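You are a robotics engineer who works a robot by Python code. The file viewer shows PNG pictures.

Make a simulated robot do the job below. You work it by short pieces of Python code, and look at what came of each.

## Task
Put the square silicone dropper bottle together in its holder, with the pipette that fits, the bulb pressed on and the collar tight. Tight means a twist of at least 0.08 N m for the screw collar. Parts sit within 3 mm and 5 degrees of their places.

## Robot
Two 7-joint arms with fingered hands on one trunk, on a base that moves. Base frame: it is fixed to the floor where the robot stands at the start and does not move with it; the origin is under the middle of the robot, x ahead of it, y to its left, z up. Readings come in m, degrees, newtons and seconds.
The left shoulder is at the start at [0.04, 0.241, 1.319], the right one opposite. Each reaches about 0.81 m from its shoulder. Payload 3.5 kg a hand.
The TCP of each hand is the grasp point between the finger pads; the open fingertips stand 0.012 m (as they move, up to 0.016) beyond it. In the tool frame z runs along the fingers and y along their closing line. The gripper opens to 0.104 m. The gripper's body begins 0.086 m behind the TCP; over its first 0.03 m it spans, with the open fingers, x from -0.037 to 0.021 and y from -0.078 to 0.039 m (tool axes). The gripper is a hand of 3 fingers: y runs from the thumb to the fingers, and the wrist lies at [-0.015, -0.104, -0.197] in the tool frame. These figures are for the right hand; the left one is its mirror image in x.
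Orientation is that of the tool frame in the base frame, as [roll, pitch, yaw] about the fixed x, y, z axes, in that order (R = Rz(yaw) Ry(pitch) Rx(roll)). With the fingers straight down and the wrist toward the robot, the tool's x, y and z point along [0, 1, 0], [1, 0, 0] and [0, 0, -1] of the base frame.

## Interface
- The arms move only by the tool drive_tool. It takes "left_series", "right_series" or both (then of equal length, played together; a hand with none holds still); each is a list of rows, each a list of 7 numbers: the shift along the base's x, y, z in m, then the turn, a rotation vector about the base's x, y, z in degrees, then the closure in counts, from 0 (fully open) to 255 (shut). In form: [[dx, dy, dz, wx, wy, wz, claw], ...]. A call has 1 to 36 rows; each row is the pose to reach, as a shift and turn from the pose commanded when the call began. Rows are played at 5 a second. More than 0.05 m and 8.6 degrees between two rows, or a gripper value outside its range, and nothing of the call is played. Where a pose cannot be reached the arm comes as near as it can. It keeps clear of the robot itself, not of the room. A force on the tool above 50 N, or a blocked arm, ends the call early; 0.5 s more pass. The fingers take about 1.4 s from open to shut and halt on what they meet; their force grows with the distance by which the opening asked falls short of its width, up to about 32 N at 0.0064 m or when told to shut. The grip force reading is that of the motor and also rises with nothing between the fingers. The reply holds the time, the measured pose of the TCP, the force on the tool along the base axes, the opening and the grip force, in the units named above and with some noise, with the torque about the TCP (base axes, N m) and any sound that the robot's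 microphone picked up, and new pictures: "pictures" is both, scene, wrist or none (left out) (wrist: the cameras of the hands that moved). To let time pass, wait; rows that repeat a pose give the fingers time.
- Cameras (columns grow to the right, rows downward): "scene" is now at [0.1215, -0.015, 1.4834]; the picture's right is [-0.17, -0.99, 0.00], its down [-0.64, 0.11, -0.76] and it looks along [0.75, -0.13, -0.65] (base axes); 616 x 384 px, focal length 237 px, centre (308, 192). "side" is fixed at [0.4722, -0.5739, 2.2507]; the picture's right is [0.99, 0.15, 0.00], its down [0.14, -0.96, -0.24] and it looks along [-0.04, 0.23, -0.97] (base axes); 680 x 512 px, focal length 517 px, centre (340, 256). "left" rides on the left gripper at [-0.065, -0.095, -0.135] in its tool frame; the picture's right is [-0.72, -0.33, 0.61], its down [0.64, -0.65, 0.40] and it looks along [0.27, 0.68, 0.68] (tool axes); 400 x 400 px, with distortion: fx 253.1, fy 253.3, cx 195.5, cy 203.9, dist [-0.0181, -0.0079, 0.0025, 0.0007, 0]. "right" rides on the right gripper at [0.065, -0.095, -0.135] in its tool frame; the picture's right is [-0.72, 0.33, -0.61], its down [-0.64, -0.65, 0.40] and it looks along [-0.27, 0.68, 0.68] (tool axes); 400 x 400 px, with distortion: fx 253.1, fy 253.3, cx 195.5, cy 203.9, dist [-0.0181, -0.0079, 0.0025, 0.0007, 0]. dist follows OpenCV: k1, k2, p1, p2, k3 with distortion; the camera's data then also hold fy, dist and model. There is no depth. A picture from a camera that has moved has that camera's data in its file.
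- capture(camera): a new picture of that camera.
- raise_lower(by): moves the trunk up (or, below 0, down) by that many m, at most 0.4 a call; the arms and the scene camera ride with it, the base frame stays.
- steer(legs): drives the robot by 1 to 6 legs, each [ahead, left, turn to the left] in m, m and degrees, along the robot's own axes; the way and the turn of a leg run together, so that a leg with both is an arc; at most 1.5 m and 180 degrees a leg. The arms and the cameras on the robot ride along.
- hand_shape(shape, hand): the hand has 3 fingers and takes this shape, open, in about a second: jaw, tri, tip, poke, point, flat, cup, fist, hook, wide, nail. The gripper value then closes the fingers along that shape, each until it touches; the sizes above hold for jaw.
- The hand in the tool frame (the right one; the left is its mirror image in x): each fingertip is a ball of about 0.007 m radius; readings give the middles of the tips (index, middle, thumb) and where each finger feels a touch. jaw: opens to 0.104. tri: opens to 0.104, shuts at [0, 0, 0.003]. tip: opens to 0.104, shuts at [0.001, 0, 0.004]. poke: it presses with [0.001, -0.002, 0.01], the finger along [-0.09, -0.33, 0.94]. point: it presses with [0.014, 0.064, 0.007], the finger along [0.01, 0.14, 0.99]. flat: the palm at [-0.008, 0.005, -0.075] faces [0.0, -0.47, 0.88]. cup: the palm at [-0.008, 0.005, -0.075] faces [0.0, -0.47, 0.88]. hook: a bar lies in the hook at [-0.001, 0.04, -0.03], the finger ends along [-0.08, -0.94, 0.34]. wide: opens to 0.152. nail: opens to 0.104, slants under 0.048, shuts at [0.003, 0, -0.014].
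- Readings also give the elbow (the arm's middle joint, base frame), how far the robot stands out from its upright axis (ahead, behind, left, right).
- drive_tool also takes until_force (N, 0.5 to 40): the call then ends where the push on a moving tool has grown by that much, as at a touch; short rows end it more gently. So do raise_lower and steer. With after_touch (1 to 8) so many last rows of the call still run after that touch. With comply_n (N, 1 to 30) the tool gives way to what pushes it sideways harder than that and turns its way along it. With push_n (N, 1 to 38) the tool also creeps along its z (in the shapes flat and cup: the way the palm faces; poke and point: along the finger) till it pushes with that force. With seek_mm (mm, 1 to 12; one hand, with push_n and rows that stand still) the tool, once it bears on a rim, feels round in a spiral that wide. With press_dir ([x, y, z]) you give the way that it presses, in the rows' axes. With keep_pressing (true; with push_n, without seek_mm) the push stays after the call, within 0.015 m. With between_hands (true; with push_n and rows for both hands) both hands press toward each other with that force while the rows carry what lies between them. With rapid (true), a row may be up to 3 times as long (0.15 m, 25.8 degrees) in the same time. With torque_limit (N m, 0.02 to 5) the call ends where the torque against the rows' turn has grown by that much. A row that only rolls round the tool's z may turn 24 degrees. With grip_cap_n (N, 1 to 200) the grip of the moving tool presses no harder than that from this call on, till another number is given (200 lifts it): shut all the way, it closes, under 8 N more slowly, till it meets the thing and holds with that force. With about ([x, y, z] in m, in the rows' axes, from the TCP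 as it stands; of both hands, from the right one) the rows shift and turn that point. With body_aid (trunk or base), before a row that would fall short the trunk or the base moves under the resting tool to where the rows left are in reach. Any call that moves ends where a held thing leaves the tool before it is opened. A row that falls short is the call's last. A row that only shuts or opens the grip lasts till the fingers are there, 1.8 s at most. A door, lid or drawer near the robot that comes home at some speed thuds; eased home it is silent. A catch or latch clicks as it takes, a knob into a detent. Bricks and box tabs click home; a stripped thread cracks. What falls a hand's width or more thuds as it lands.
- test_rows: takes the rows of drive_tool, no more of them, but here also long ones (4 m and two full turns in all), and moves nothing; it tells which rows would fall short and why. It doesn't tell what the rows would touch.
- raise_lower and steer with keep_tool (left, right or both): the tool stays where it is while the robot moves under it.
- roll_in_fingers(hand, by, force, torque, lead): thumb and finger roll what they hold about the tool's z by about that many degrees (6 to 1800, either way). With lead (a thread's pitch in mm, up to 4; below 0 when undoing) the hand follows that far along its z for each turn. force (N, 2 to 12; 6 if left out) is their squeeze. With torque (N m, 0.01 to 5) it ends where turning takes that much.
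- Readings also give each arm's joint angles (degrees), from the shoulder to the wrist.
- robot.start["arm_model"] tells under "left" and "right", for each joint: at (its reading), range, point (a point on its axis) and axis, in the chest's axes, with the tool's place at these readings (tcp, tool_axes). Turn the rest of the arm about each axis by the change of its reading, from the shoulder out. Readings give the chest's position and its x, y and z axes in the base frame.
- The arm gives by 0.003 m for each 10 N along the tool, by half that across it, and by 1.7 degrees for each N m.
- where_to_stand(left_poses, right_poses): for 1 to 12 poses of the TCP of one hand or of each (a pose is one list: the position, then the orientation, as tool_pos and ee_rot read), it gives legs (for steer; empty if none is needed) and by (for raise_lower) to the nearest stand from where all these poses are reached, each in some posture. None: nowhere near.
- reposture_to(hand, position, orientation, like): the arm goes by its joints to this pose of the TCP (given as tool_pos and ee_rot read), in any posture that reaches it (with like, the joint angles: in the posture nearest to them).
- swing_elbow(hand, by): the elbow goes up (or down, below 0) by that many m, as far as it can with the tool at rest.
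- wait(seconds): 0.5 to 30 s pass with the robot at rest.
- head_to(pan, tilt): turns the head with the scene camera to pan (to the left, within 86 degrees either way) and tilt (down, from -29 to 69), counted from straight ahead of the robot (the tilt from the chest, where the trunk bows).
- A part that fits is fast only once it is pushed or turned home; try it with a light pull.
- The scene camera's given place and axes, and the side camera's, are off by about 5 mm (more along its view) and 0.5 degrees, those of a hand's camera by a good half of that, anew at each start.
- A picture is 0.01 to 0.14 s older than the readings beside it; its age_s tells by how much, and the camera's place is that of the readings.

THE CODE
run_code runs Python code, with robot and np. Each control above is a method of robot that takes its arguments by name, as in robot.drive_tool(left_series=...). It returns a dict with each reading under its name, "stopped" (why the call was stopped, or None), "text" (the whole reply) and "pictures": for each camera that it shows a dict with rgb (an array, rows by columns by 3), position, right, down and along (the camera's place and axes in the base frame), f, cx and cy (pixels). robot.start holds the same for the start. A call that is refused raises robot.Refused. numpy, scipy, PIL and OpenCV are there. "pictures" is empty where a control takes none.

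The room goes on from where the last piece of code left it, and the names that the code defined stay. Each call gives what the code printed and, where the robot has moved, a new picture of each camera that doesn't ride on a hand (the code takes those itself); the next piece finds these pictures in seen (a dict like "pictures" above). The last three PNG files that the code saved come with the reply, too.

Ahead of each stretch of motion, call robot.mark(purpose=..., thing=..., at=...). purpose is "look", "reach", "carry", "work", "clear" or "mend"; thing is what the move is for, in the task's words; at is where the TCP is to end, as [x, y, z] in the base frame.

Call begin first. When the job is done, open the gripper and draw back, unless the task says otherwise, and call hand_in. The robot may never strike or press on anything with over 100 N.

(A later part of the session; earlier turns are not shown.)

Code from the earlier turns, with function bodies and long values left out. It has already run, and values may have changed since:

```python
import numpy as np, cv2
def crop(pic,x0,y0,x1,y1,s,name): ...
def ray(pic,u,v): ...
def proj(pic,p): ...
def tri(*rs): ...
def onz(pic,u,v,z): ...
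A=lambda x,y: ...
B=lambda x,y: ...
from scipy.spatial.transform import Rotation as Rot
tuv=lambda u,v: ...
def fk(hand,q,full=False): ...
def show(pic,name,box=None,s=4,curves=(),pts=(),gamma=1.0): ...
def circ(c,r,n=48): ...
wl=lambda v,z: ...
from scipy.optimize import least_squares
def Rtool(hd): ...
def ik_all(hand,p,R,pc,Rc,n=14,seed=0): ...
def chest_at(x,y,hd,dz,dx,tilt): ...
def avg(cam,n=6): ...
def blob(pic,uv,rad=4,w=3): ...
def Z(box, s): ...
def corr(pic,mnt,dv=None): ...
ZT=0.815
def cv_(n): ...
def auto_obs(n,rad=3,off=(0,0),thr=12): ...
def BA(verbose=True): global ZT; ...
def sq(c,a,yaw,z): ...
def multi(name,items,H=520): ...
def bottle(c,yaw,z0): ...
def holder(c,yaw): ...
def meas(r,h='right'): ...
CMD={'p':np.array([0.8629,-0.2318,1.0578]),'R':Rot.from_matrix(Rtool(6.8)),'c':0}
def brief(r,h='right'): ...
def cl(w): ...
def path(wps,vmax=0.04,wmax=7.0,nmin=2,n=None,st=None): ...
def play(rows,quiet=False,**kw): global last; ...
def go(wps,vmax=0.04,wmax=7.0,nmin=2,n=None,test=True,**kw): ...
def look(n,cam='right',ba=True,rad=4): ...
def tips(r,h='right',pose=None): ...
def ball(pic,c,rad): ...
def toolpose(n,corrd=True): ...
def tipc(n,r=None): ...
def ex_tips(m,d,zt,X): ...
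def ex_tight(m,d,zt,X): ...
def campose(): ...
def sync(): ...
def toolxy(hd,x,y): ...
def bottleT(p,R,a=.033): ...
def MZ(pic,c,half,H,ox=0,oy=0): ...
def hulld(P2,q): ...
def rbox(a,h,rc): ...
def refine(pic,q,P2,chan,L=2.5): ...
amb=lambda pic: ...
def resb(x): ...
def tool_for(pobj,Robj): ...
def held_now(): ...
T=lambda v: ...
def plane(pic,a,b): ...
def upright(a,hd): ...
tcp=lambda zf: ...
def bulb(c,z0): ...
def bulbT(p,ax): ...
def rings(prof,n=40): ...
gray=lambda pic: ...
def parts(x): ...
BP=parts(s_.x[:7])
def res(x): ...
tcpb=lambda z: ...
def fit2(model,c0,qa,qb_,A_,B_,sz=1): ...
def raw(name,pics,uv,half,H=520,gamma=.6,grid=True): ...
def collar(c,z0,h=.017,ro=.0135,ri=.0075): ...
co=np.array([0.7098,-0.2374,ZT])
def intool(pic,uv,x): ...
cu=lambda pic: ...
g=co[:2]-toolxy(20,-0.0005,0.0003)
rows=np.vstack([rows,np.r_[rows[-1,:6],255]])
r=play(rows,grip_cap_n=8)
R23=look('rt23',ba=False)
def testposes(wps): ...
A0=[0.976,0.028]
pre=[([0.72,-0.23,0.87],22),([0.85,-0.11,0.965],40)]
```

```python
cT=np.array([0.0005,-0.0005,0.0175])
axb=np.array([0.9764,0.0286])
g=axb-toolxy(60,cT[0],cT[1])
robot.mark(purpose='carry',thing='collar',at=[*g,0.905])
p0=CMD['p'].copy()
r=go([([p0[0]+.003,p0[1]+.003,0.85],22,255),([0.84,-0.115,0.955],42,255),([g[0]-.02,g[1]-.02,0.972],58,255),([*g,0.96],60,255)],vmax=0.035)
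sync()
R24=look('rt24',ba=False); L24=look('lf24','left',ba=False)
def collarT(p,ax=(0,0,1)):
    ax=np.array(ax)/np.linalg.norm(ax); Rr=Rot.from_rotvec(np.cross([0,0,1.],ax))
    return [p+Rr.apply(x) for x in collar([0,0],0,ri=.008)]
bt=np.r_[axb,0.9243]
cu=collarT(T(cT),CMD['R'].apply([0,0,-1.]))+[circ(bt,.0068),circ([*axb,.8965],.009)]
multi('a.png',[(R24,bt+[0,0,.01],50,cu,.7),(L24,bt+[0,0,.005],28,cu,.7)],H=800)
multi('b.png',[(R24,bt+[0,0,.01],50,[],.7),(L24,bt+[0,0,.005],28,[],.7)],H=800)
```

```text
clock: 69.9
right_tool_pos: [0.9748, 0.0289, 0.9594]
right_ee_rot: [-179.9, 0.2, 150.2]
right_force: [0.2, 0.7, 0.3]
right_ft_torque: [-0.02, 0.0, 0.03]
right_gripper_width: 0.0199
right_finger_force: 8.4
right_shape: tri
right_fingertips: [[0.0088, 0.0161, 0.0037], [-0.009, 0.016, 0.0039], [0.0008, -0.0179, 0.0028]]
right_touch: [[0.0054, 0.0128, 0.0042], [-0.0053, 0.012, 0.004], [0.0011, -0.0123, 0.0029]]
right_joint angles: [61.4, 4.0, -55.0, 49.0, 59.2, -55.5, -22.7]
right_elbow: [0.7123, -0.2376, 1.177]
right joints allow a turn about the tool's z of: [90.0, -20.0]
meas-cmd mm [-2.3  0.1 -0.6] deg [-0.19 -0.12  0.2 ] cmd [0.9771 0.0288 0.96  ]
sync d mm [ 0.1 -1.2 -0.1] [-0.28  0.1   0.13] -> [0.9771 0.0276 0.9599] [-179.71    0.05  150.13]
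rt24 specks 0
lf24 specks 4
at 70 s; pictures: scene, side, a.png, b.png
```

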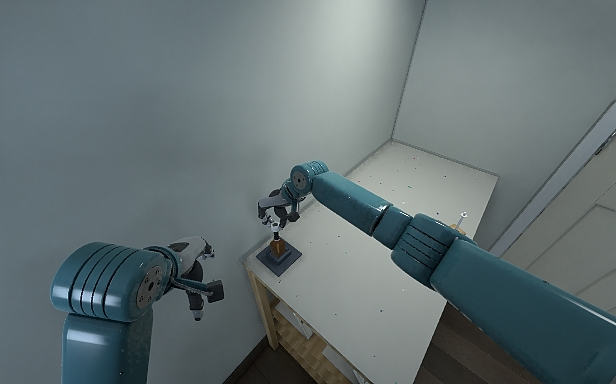

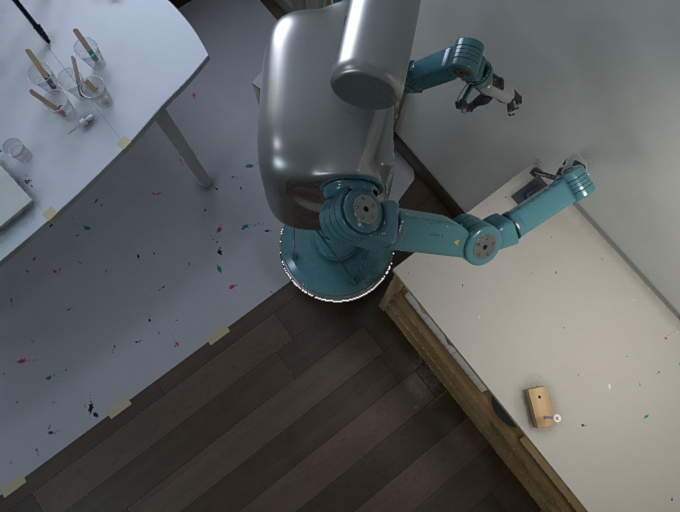

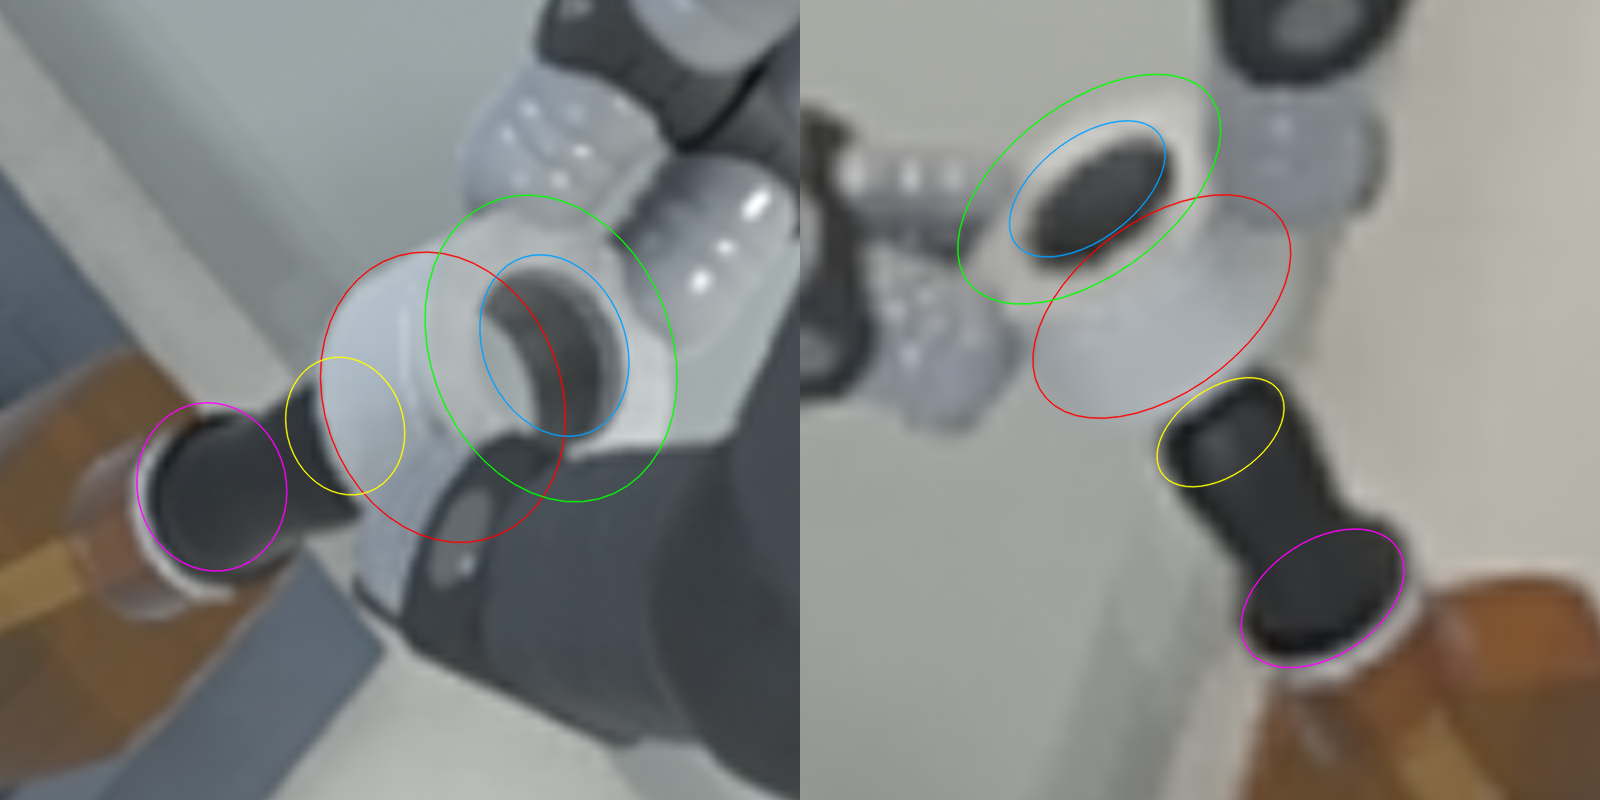

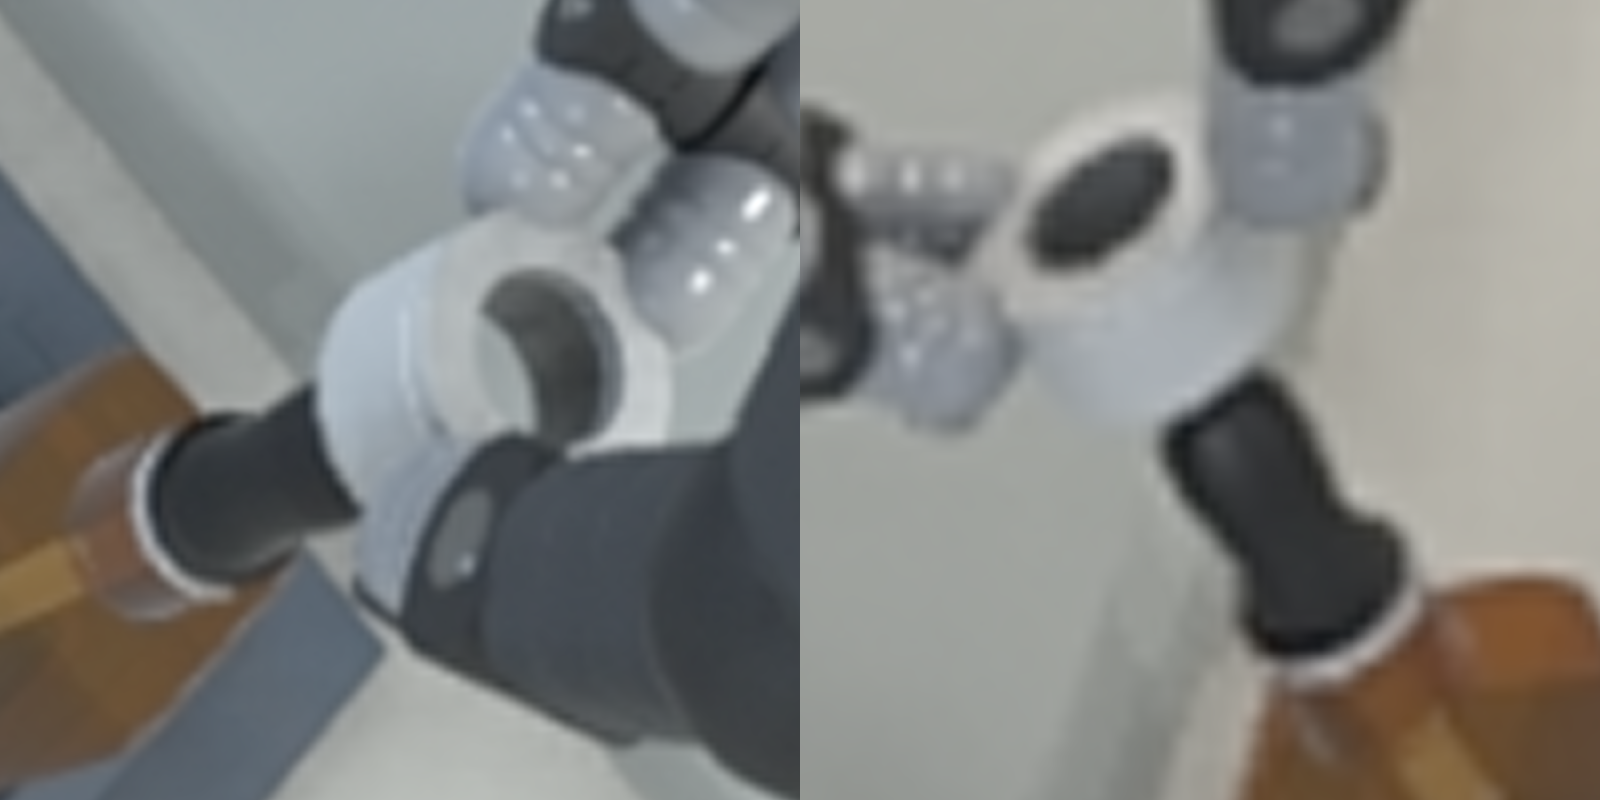

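```python
z24=MZ(R24,bt+[0,0,.01],50,800); zl24=MZ(L24,bt+[0,0,.005],28,800,800)
CO=rings([(0,.0135),(.0172,.0135)]); HO=rings([(.0172,.0079)])
c0=T(cT)
hR=refine(R24,np.array([z24(*a) for a in [(483,302),(500,277),(535,268),(575,280),(607,312),(622,360),(617,405),(600,432)]]),proj(R24,c0+HO),gray(R24),1.5)
oR=np.array([z24(*a) for a in [(318,395),(325,450),(345,495),(325,335),(365,277),(430,240),(670,390),(668,425)]])
oR[:3]=refine(R24,oR[:3],proj(R24,c0+CO),-gray(R24),1.5); oR[3:]=refine(R24,oR[3:],proj(R24,c0+CO),R24['f32'][...,2],1.2)
hL=refine(L24,np.array([zl24(*a) for a in [(1026,245),(1045,200),(1090,160),(1140,135),(1172,160),(1160,205),(1115,250),(1060,272)]]),proj(L24,c0+HO),gray(L24),1.5)
oL=refine(L24,np.array([zl24(*a) for a in [(1180,415),(1215,395),(1245,370)]]),proj(L24,c0+CO),-gray(L24),1.5)
def res(x):
    Rr=Rot.from_rotvec([x[3],x[4],0]); o=x[:3]+Rr.apply(CO); h=x[:3]+Rr.apply(rings([(.0172,x[5])]))
    return np.r_[hulld(proj(R24,h),hR)[0]/.2,hulld(proj(R24,o),oR)[0]/.35,hulld(proj(L24,h),hL)[0]/.3,hulld(proj(L24,o),oL)[0]/.3]
s_=least_squares(res,np.r_[c0,0,0,.0079],x_scale=[.001]*3+[.02]*2+[.001]); xc=s_.x
print('collar',xc[:3],np.degrees(xc[3:5]),xc[5],np.round(s_.fun,1)); print('sd',np.sqrt(np.diag(np.linalg.inv(s_.jac.T@s_.jac)))*[1e3,1e3,1e3,57,57,1e3])
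b0=np.r_[axb,.8966]
bR=refine(R24,np.array([z24(*a) for a in [(148,500),(155,460),(180,425),(215,412),(165,550),(200,578),(240,585),(280,565)]]),proj(R24,b0+BP[0]),gray(R24),1.5)
tR_=refine(R24,np.array([z24(*a) for a in [(285,400),(305,387),(325,530),(345,522)]]),proj(R24,b0+BP[1]),gray(R24),1.5)
bL=refine(L24,np.array([zl24(*a) for a in [(1243,620),(1265,652),(1310,660),(1360,640),(1395,600),(1405,560),(1385,522)]]),proj(L24,b0+BP[0]),gray(L24),1.5)
tL=refine(L24,np.array([zl24(*a) for a in [(1163,450),(1180,492),(1210,530),(1295,395),(1320,445)]]),proj(L24,b0+BP[1]),gray(L24),1.5)
def res(x):
    Rr=Rot.from_rotvec([x[3],x[4],0]); b_=x[:3]+Rr.apply(BP[0]); t_=x[:3]+Rr.apply(BP[1])
    return np.r_[hulld(proj(R24,b_),bR)[0]/.3,hulld(proj(R24,t_),tR_)[0]/.3,hulld(proj(L24,b_),bL)[0]/.3,hulld(proj(L24,t_),tL)[0]/.3,x[3:5]/.02]
s_=least_squares(res,np.r_[b0,0,0],x_scale=[.001]*3+[.02]*2); xb=s_.x
print('bulb',xb[:3],np.degrees(xb[3:5]),np.round(s_.fun,1))
Rb_=Rot.from_rotvec([xb[3],xb[4],0]); Rc_=Rot.from_rotvec([xc[3],xc[4],0])
print('bulb top',xb[:3]+Rb_.apply([0,0,.03]),'collar mid',xc[:3]+Rc_.apply([0,0,.012]),'collar base in tool',CMD['R'].inv().apply(xc[:3]-CMD['p']))
```

```text
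collar [0.9783 0.0276 0.9387] [1.2844 0.0505] 0.008210003327112716 [-0.1  0.4  0.1  0.3 -0.3  0.7  1.  -0.4  0.   0.4  0.5 -0.  -0.   1.2
  1.1  0.9 -1.2 -2.3 -1.7 -0.   0.1 -0.   0.   0.1  0.2  0.   0.1]
sd [0.277  0.2964 0.3078 1.1652 0.9557 0.0768]
bulb [0.9789 0.0276 0.8942] [ 0.0386 -0.6592] [ 0.7  0.  -0.2  0.7  0.2 -0.  -0.2  1.2  0.7  1.   1.   1.1 -0.1  0.1
 -0.4 -0.2 -0.4 -0.3 -0.8  0.   0.5  0.  -0.1 -0.   0.  -0.6]
bulb top [0.9786 0.0275 0.9242] collar mid [0.9783 0.0274 0.9507] collar base in tool [-0.001   0.0008  0.0212]
at 70 s; pictures: none, as the robot has not moved
```

```python
cT=np.array([-0.0003,0.0002,0.019]); z24tcp=CMD['p'][2]
dz=np.r_[np.arange(1,10)*0.004,0.036+np.arange(1,12)*0.002]
rows=[[0.0003,0.0001,-z,0,0,0,255] for z in dz]
print(robot.test_rows(right_series=rows)['text'].split('\n')[0])
r=play(rows,until_force=2.5)
sync(); print('went down',z24tcp-CMD['p'][2])
R25=look('rt25',ba=False); L25=look('lf25','left',ba=False)
multi('a.png',[(R25,b0+[0,0,.0],50,[],.7),(L25,b0+[0,0,.0],28,[],.7)],H=800)
```

```text
every row is in reach
clock: 73.7
right_tool_pos: [0.977, 0.028, 0.9142]
right_ee_rot: [-179.9, 0.1, 150.1]
right_force: [-0.1, 0.7, -0.6]
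right_ft_torque: [-0.03, 0.0, 0.01]
right_gripper_width: 0.0199
right_finger_force: 7.6
right_shape: tri
right_fingertips: [[0.0088, 0.0161, 0.0037], [-0.0076, 0.015, 0.0033], [0.0013, -0.0194, 0.0031]]
right_touch: [[0.0061, 0.012, 0.0045], [-0.0061, 0.0108, 0.0027], [0.0004, -0.0131, 0.0028]]
right_joint angles: [59.8, -0.1, -53.9, 37.8, 60.9, -49.3, -31.0]
right_elbow: [0.706, -0.2168, 1.1714]
right joints allow a turn about the tool's z of: [80.0, 0.0]
stopped in row 16 (right hand): the force on the tool changed by as much as was asked; the commanded pose now lies on the row's line, as far along as the tool got
STOPPED: stopped in row 16 (right hand): the force on the tool changed by as much as was asked; the commanded pose now lies on the row's line, as far along as the tool got
meas-cmd mm [0. 0. 0.] deg [ 0.14 -0.14 -0.03] cmd [0.977  0.028  0.9142]
sync d mm [1.  0.5 0.8] [ 0.08 -0.09 -0.06] -> [0.978  0.0285 0.915 ] [-179.83    0.09  150.07]
went down 0.044860283317911254
rt25 specks 0
lf25 specks 3
at 74 s; pictures: scene, side, a.png
```

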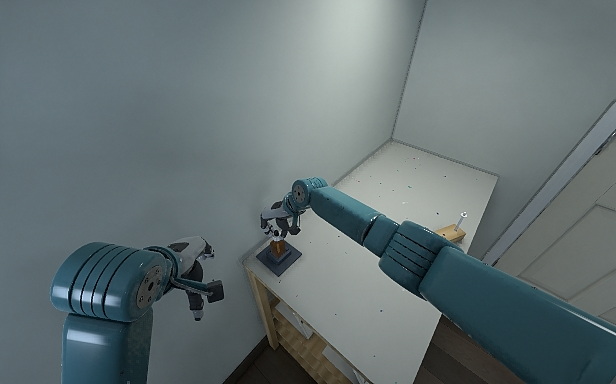

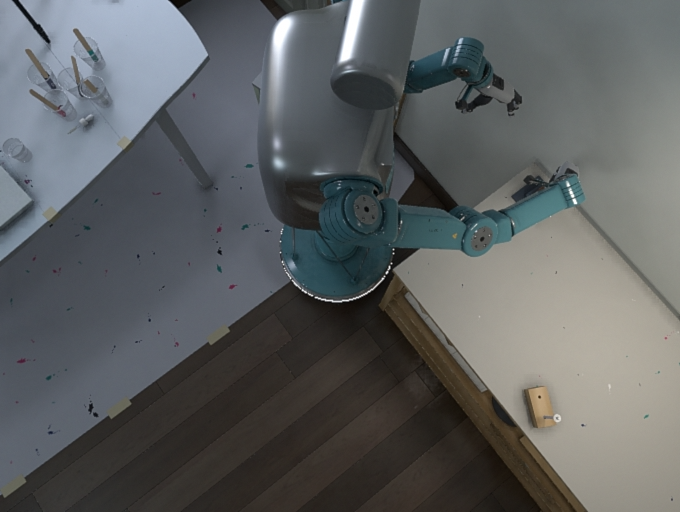

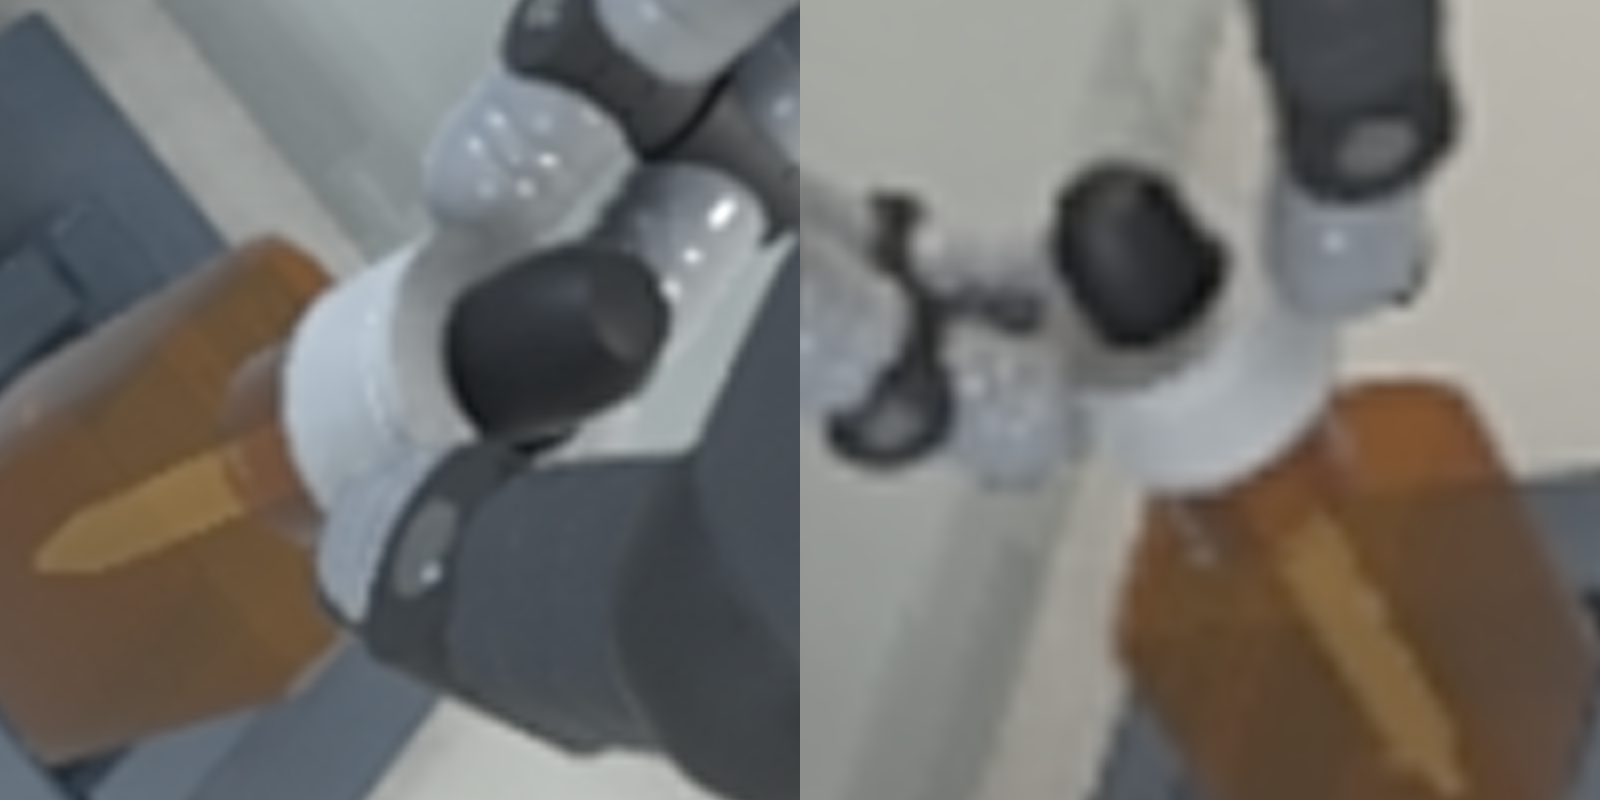

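```python
z25=MZ(R25,b0,50,800); zl25=MZ(L25,b0,28,800,800)
c0=xc[:3]+[0.0005,0,-0.045]
oR=refine(R25,np.array([z25(*a) for a in [(283,400),(290,450),(315,500),(290,345),(320,297),(370,268),(410,247)]]),proj(R25,c0+CO),R25['f32'][...,2],1.5)
hR=refine(R25,np.array([z25(*a) for a in [(444,345),(452,312),(452,385),(470,420),(572,435)]]),proj(R25,c0+HO),gray(R25),1.5)
oL=refine(L25,np.array([zl25(*a) for a in [(1160,495),(1210,492),(1260,468),(1305,430),(1330,395)]]),proj(L25,c0+CO),L25['f32'][...,2],1.5)
hL=refine(L25,np.array([zl25(*a) for a in [(1225,255),(1215,290),(1180,330),(1135,350),(1100,340)]]),proj(L25,c0+HO),gray(L25),1.5)
def res(x):
    Rr=Rot.from_rotvec([x[3],x[4],0]); o=x[:3]+Rr.apply(CO); h=x[:3]+Rr.apply(rings([(.0172,.0081)]))
    return np.r_[hulld(proj(R25,h),hR)[0]/.25,hulld(proj(R25,o),oR)[0]/.3,hulld(proj(L25,h),hL)[0]/.3,hulld(proj(L25,o),oL)[0]/.3,x[3:5]/.04]
s_=least_squares(res,np.r_[c0,0,0],x_scale=[.001]*3+[.02]*2); xc5=s_.x
print('collar',xc5[:3],np.degrees(xc5[3:5]),np.round(s_.fun,1))
tR_=refine(R25,np.array([z25(*a) for a in [(490,280),(535,256),(580,245),(630,255),(662,290),(668,330),(648,375),(600,405)]]),proj(R25,b0+BP[1]),gray(R25),1.5)
tL=refine(L25,np.array([zl25(*a) for a in [(1052,240),(1060,195),(1095,163),(1140,163),(1175,185),(1070,290)]]),proj(L25,b0+BP[1]),gray(L25),1.5)
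s_=least_squares(lambda x:np.r_[hulld(proj(R25,x+BP[1]),tR_)[0]/.3,hulld(proj(L25,x+BP[1]),tL)[0]/.3],b0,x_scale=.001); xb5=s_.x; print('bulb (from its top)',xb5,np.round(s_.fun,1))
print('pipette tip',tri(ray(R25,*z25(33,562)),ray(L25,*zl25(1456,790))))
cu=collarT(xc5[:3],Rot.from_rotvec([*xc5[3:5],0]).apply([0,0,1.]))+[circ(xb5+[0,0,.025],.0072),circ(xb5-[0,0,.0197],.0098),circ(xb5,.0098)]
multi('a.png',[(R25,b0,50,cu,.7),(L25,b0,28,cu,.7)],H=800)
```

```text
collar [0.9773 0.0276 0.8967] [ 0.7994 -0.3629] [-0.3 -0.  -0.8 -1.5 -0.4 -1.  -0.6 -0.3 -0.5 -0.1 -0.1  1.2  1.9  2.1
  1.9  0.5 -2.  -0.4  0.7  1.4  1.7  2.3  0.3 -0.2]
bulb (from its top) [0.9752 0.0274 0.8976] [ 0.2 -0.1  1.4  0.4  0.8  1.1  1.   0.1 -2.2 -2.8 -2.5 -1.5  0.2 -0.8]
pipette tip (array([0.974 , 0.0276, 0.8206]), [0.0006741943514672895, 0.0006741943514673981])
at 74 s; pictures: a.png
```

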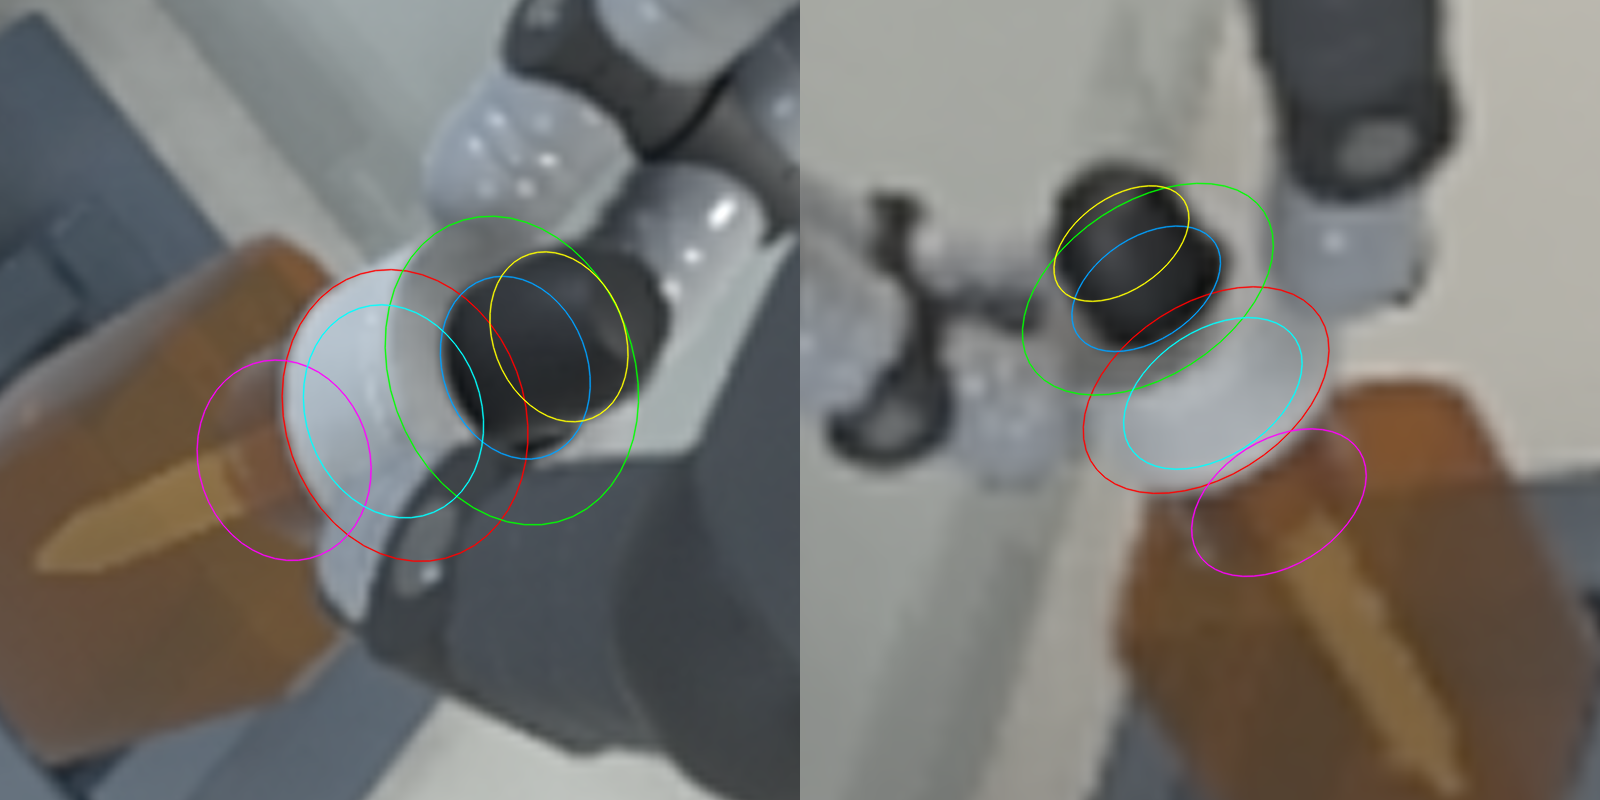

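```python
rows=[[-0.0016,-0.0001,0,0,0,0,255]]+[[-0.0016,-0.0001,-0.0015*i,0,0,0,255] for i in range(1,10)]
r=play(rows,until_force=3)
sync(); print('went down',z24tcp-CMD['p'][2])
R26=look('rt26',ba=False); L26=look('lf26','left',ba=False)
raw('a.png',[L25,L26],proj(L25,b0),28,H=700)
raw('b.png',[R25,R26],proj(R25,b0),50,H=700)
```

```text
clock: 75.5
right_tool_pos: [0.9762, 0.0281, 0.9105]
right_ee_rot: [-179.9, 0.1, 150.1]
right_force: [-0.1, -0.1, 1.5]
right_ft_torque: [-0.01, 0.0, 0.01]
right_gripper_width: 0.0206
right_finger_force: 8.6
right_shape: tri
right_fingertips: [[0.0088, 0.0161, 0.0037], [-0.0076, 0.015, 0.0033], [0.0013, -0.0194, 0.0031]]
right_touch: [[0.0064, 0.0116, 0.0041], [-0.0061, 0.011, 0.0042], [0.0008, -0.0135, 0.0029]]
right_joint angles: [59.3, -0.1, -53.8, 37.9, 60.7, -49.0, -31.1]
right_elbow: [0.7104, -0.2174, 1.167]
right joints allow a turn about the tool's z of: [80.0, 0.0]
stopped in row 7 (right hand): the force on the tool changed by as much as was asked; the commanded pose now lies on the row's line, as far along as the tool got
STOPPED: stopped in row 7 (right hand): the force on the tool changed by as much as was asked; the commanded pose now lies on the row's line, as far along as the tool got
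meas-cmd mm [0. 0. 0.] deg [ 0.06 -0.04  0.03] cmd [0.9762 0.0281 0.9105]
sync d mm [ 1.2 -0.6 -0.3] [-0.02 -0.07  0.1 ] -> [0.9774 0.0275 0.9102] [-179.84    0.16  150.17]
went down 0.04965804892850367
rt26 specks 0
lf26 specks 3
at 76 s; pictures: scene, side, a.png, b.png
```

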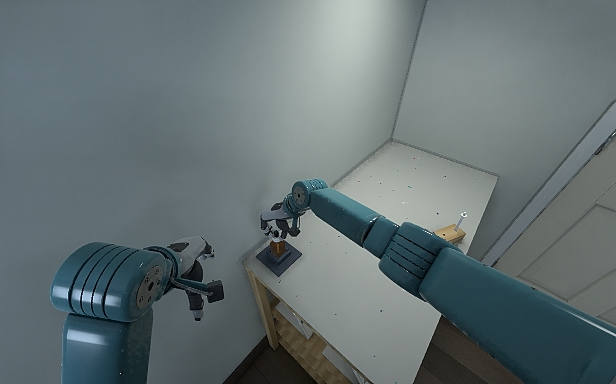

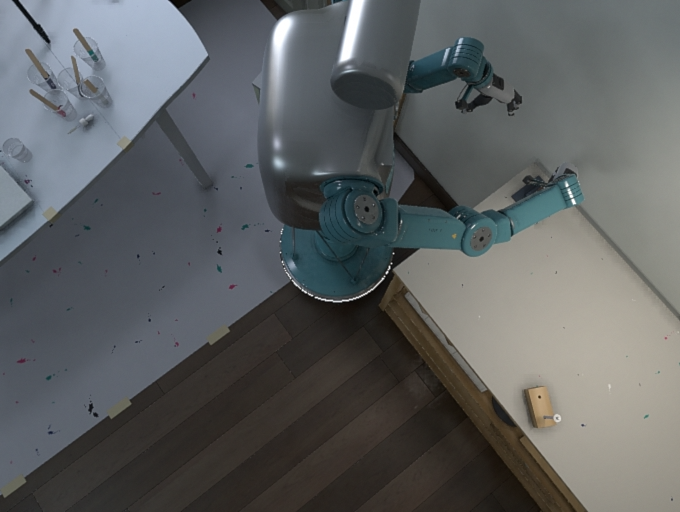

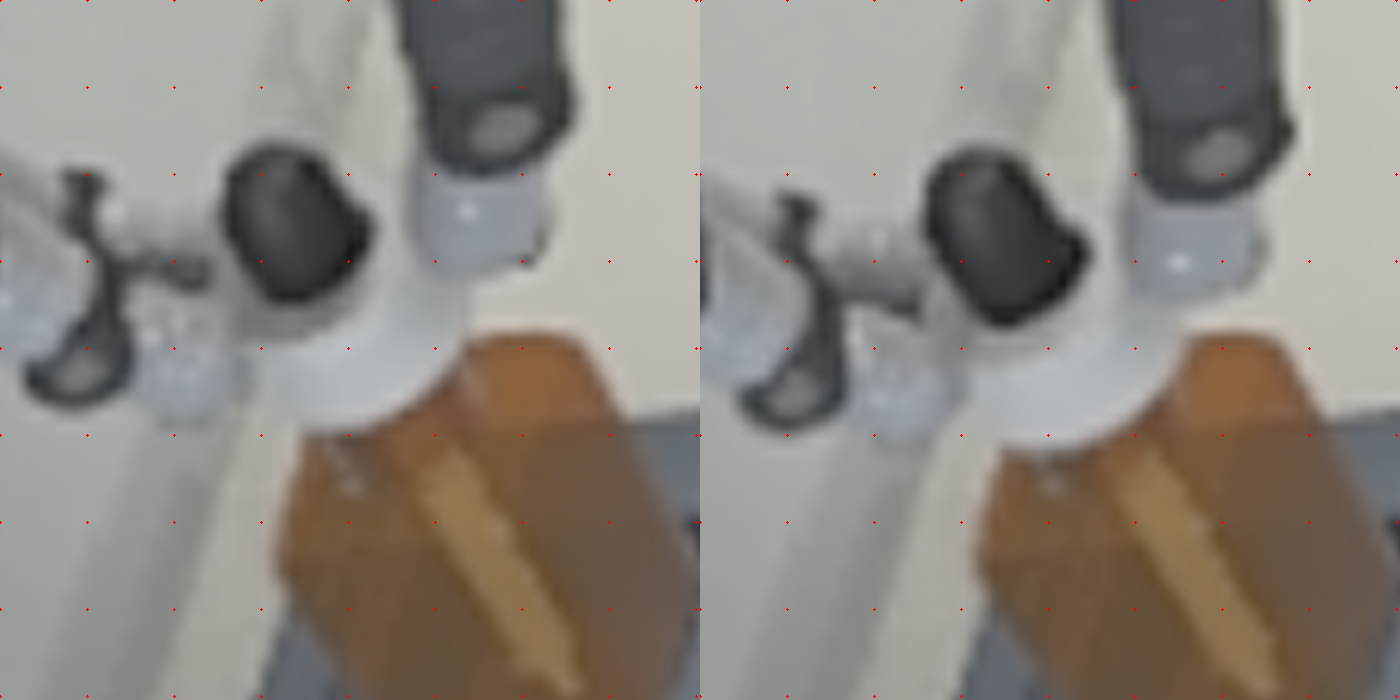

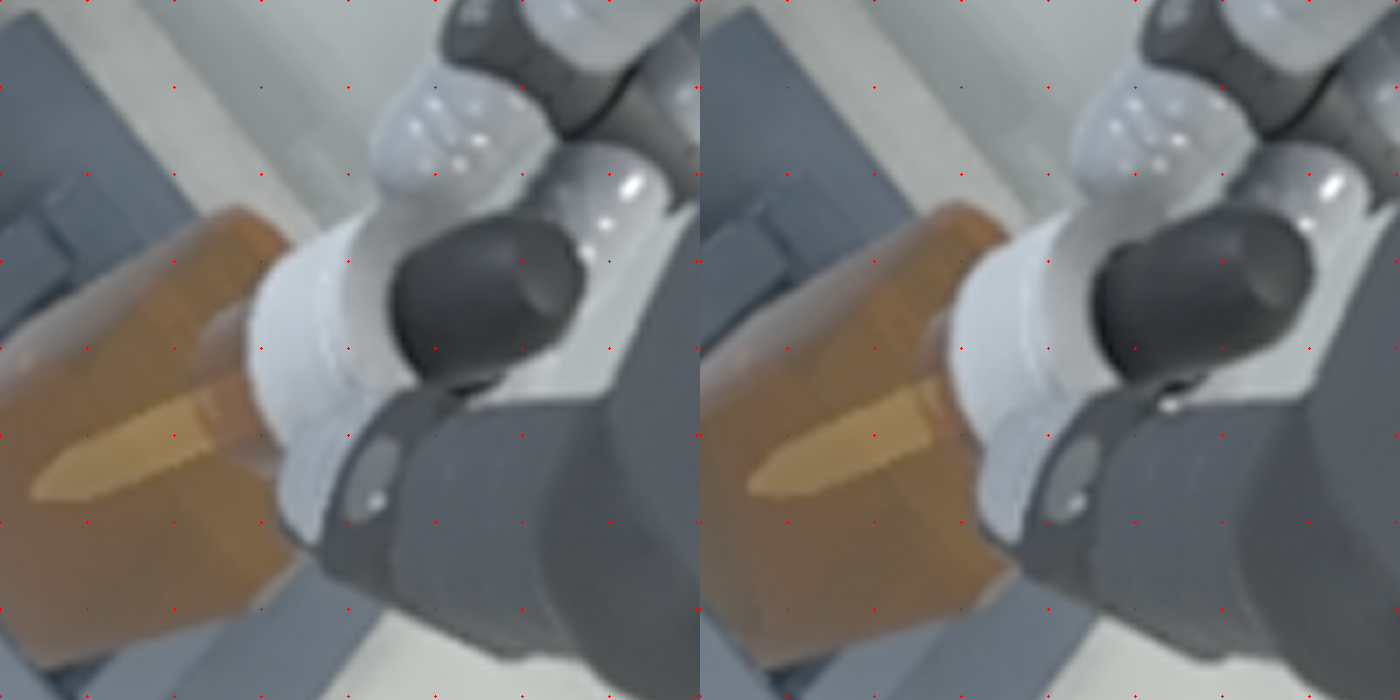

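```python
cT=np.array([0.0007,-0.001,0.0])
def heading(): return CMD['R'].as_euler('xyz',degrees=True)[2]-90
def turn_rows(deg,step=12.,claw=255,dz=0.):
    n=int(np.ceil(abs(deg)/step)); ax=CMD['R'].apply([0,0,1.]); c=CMD['R'].apply(cT); rows=[]
    for i in range(1,n+1):
        w=ax*deg*i/n; sh=c-Rot.from_rotvec(w,degrees=True).apply(c)+[0,0,dz*i/n]
        rows.append([*sh,*w,claw])
    return np.array(rows)
robot.mark(purpose='work',thing='collar',at=[0.976,0.028,0.904])
rows=turn_rows(80)
print(robot.test_rows(right_series=rows.tolist())['text'].split('\n')[0])
r=play(rows,push_n=3,torque_limit=0.12,grip_cap_n=10)
sync(); print('heading',heading())
R27=look('rt27',ba=False); L27=look('lf27','left',ba=False)
raw('a.png',[L26,L27],proj(L25,b0),40,H=700)
raw('b.png',[R26,R27],proj(R26,b0),70,H=700)
```

```text
every row is in reach
clock: 77.5
right_tool_pos: [0.9743, 0.028, 0.9078]
right_ee_rot: [179.8, 0.1, 70.2]
right_force: [-0.5, 0.0, -0.9]
right_ft_torque: [-0.01, 0.02, 0.01]
right_gripper_width: 0.0191
right_finger_force: 10.4
right_shape: tri
right_fingertips: [[0.0098, 0.015, 0.0038], [-0.0087, 0.0153, 0.004], [0.0002, -0.0174, 0.0025]]
right_touch: [[0.0061, 0.0122, 0.0028], [-0.0069, 0.0113, 0.0031], [-0.0001, -0.0127, 0.0032]]
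right_joint angles: [56.1, -14.9, -52.6, 35.6, -3.2, -71.4, 76.2]
right_elbow: [0.6766, -0.1438, 1.1617]
right joints allow a turn about the tool's z of: [10.0, -90.0]
meas-cmd mm [0. 0. 0.] deg [0. 0. 0.] cmd [0.9743 0.028  0.9078]
sync d mm [ 1.4 -1.5  1.4] [ 0.16  0.09 -0.05] -> [0.9757 0.0265 0.9092] [179.94  -0.02  70.15]
heading -19.8526204161751
rt27 specks 1
lf27 specks 2
at 78 s; pictures: scene, side, a.png, b.png
```

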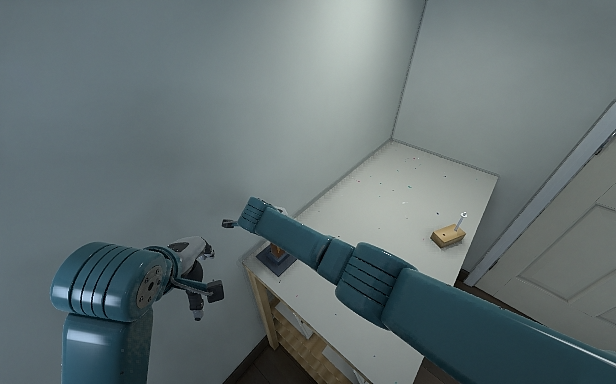

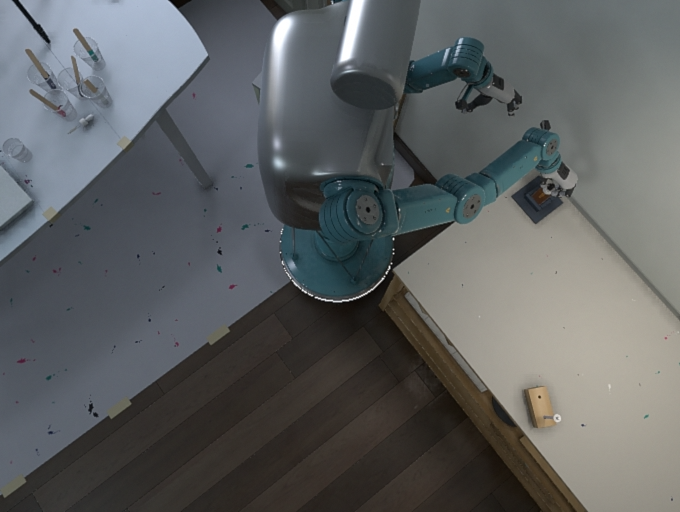

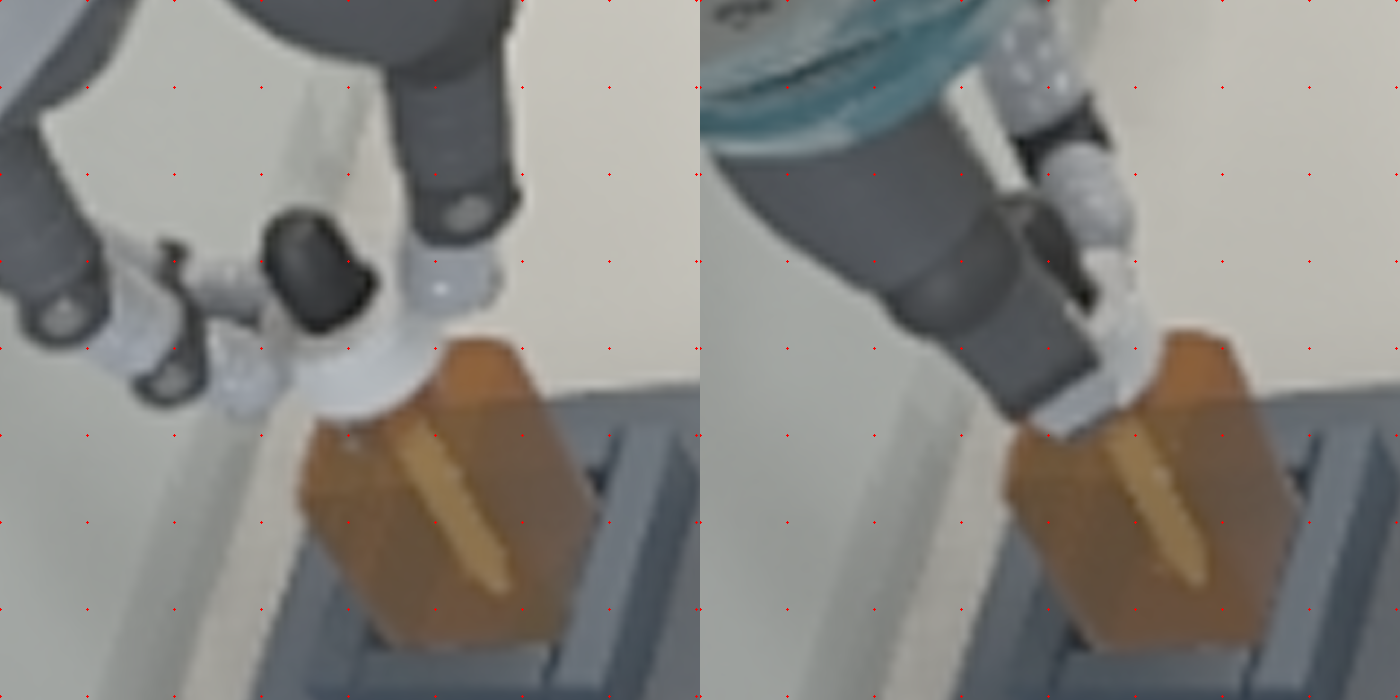

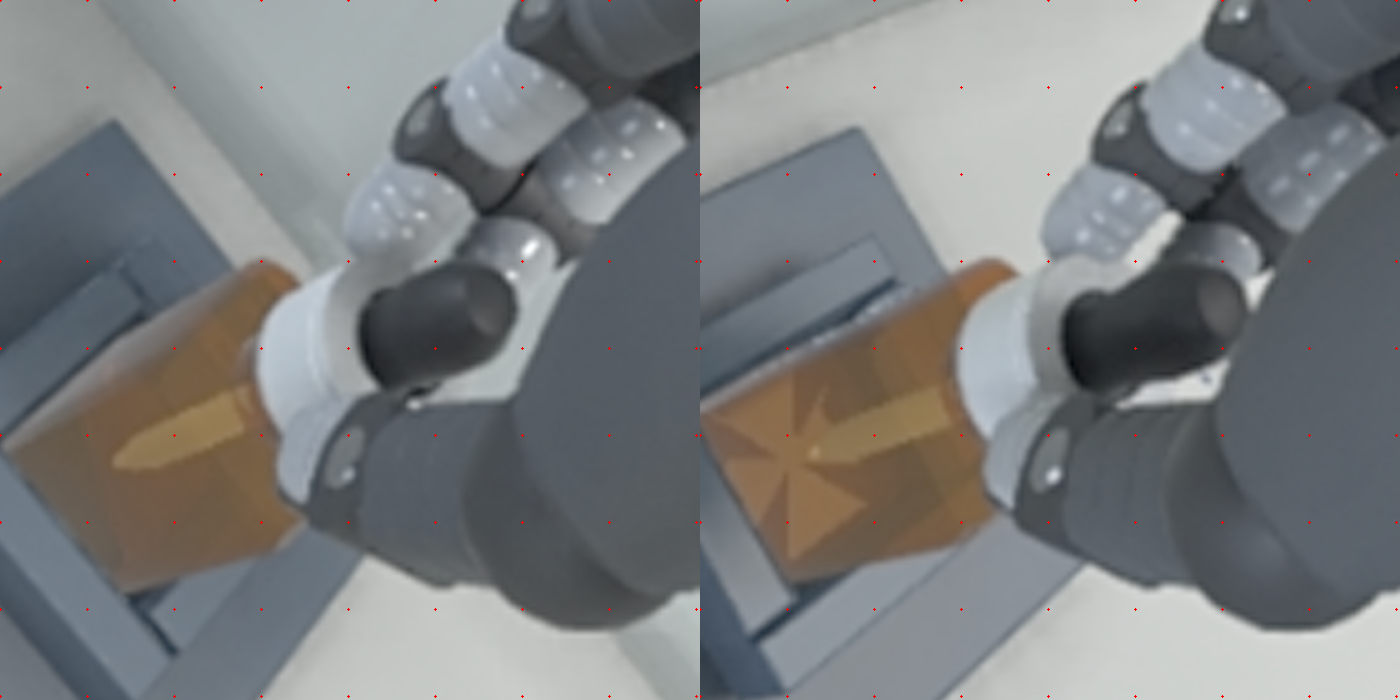

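```python
HD=-20.0
def roll_rows(h0,h1,step,claw,dz=0.,ease=False):
    n=int(np.ceil(abs(h1-h0)/step)); rows=[]
    for i in range(1,n+1):
        h=h0+(h1-h0)*i/n; sh=Rtool(h0)@cT-Rtool(h)@cT+[0,0,dz*i/n]
        rows.append([*sh,0,0,h-h0,claw])
    return np.array(rows)
OPEN=cl(0.034)
def rewind(h1=64,dz=0.,dxy=(0,0)):
    global HD
    rows=roll_rows(HD,h1,17,OPEN,dz); rows[:,:2]+=np.outer(np.arange(1,len(rows)+1)/len(rows),dxy)
    rows=np.vstack([[0,0,0,0,0,0,OPEN],rows,np.r_[rows[-1,:6],255]])
    t=robot.test_rows(right_series=rows.tolist())['text']
    if not t.startswith('every'): print(t); raise RuntimeError
    r=play(rows,quiet=True); HD=h1; line(r); return r
def line(r): print({k[6:] if k.startswith('right') else k:r[k] for k in ('clock','right_tool_pos','right_ee_rot','right_force','right_ft_torque','right_gripper_width','right_finger_force')},[l for l in r['text'].split('\n') if 'heard' in l],r['stopped'],r.get('right_touch'))
def stroke(h1=-22,step=12.5,tl=0.12,**kw):
    global HD
    r=play(roll_rows(HD,h1,step,255),quiet=True,push_n=3,torque_limit=tl,**kw); line(r)
    HD=h1 if not r['stopped'] else r['right_ee_rot'][2]-90; return r
r=rewind(64,dz=-0.0025); sync()
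R28=look('rt28',ba=False); L28=look('lf28','left',ba=False)
raw('a.png',[L26,L28],proj(L25,b0),28,H=700)
raw('b.png',[R26,R28],proj(R26,b0),50,H=700)
```

```text
meas-cmd mm [ 0.8  1.1 -2. ] deg [ 0.07 -0.16 -0.15] cmd [0.9761 0.0281 0.9067]
{'clock': 81.2, 'tool_pos': [0.9769, 0.0292, 0.9047], 'ee_rot': [179.8, 0.1, 154.0], 'force': [0.1, 0.0, -0.5], 'ft_torque': [0.05, 0.0, -0.02], 'gripper_width': 0.0205, 'finger_force': 8.8} [] None [[0.0063, 0.0112, 0.0038], [-0.0069, 0.0128, 0.0035], [-0.0008, -0.0132, 0.0032]]
sync d mm [ 0.9 -0.  -1.3] [ 0.02 -0.15 -0.1 ] -> [0.977  0.0281 0.9054] [179.85   0.11 154.04]
rt28 specks 0
lf28 specks 3
at 81 s; pictures: scene, side, a.png, b.png
```

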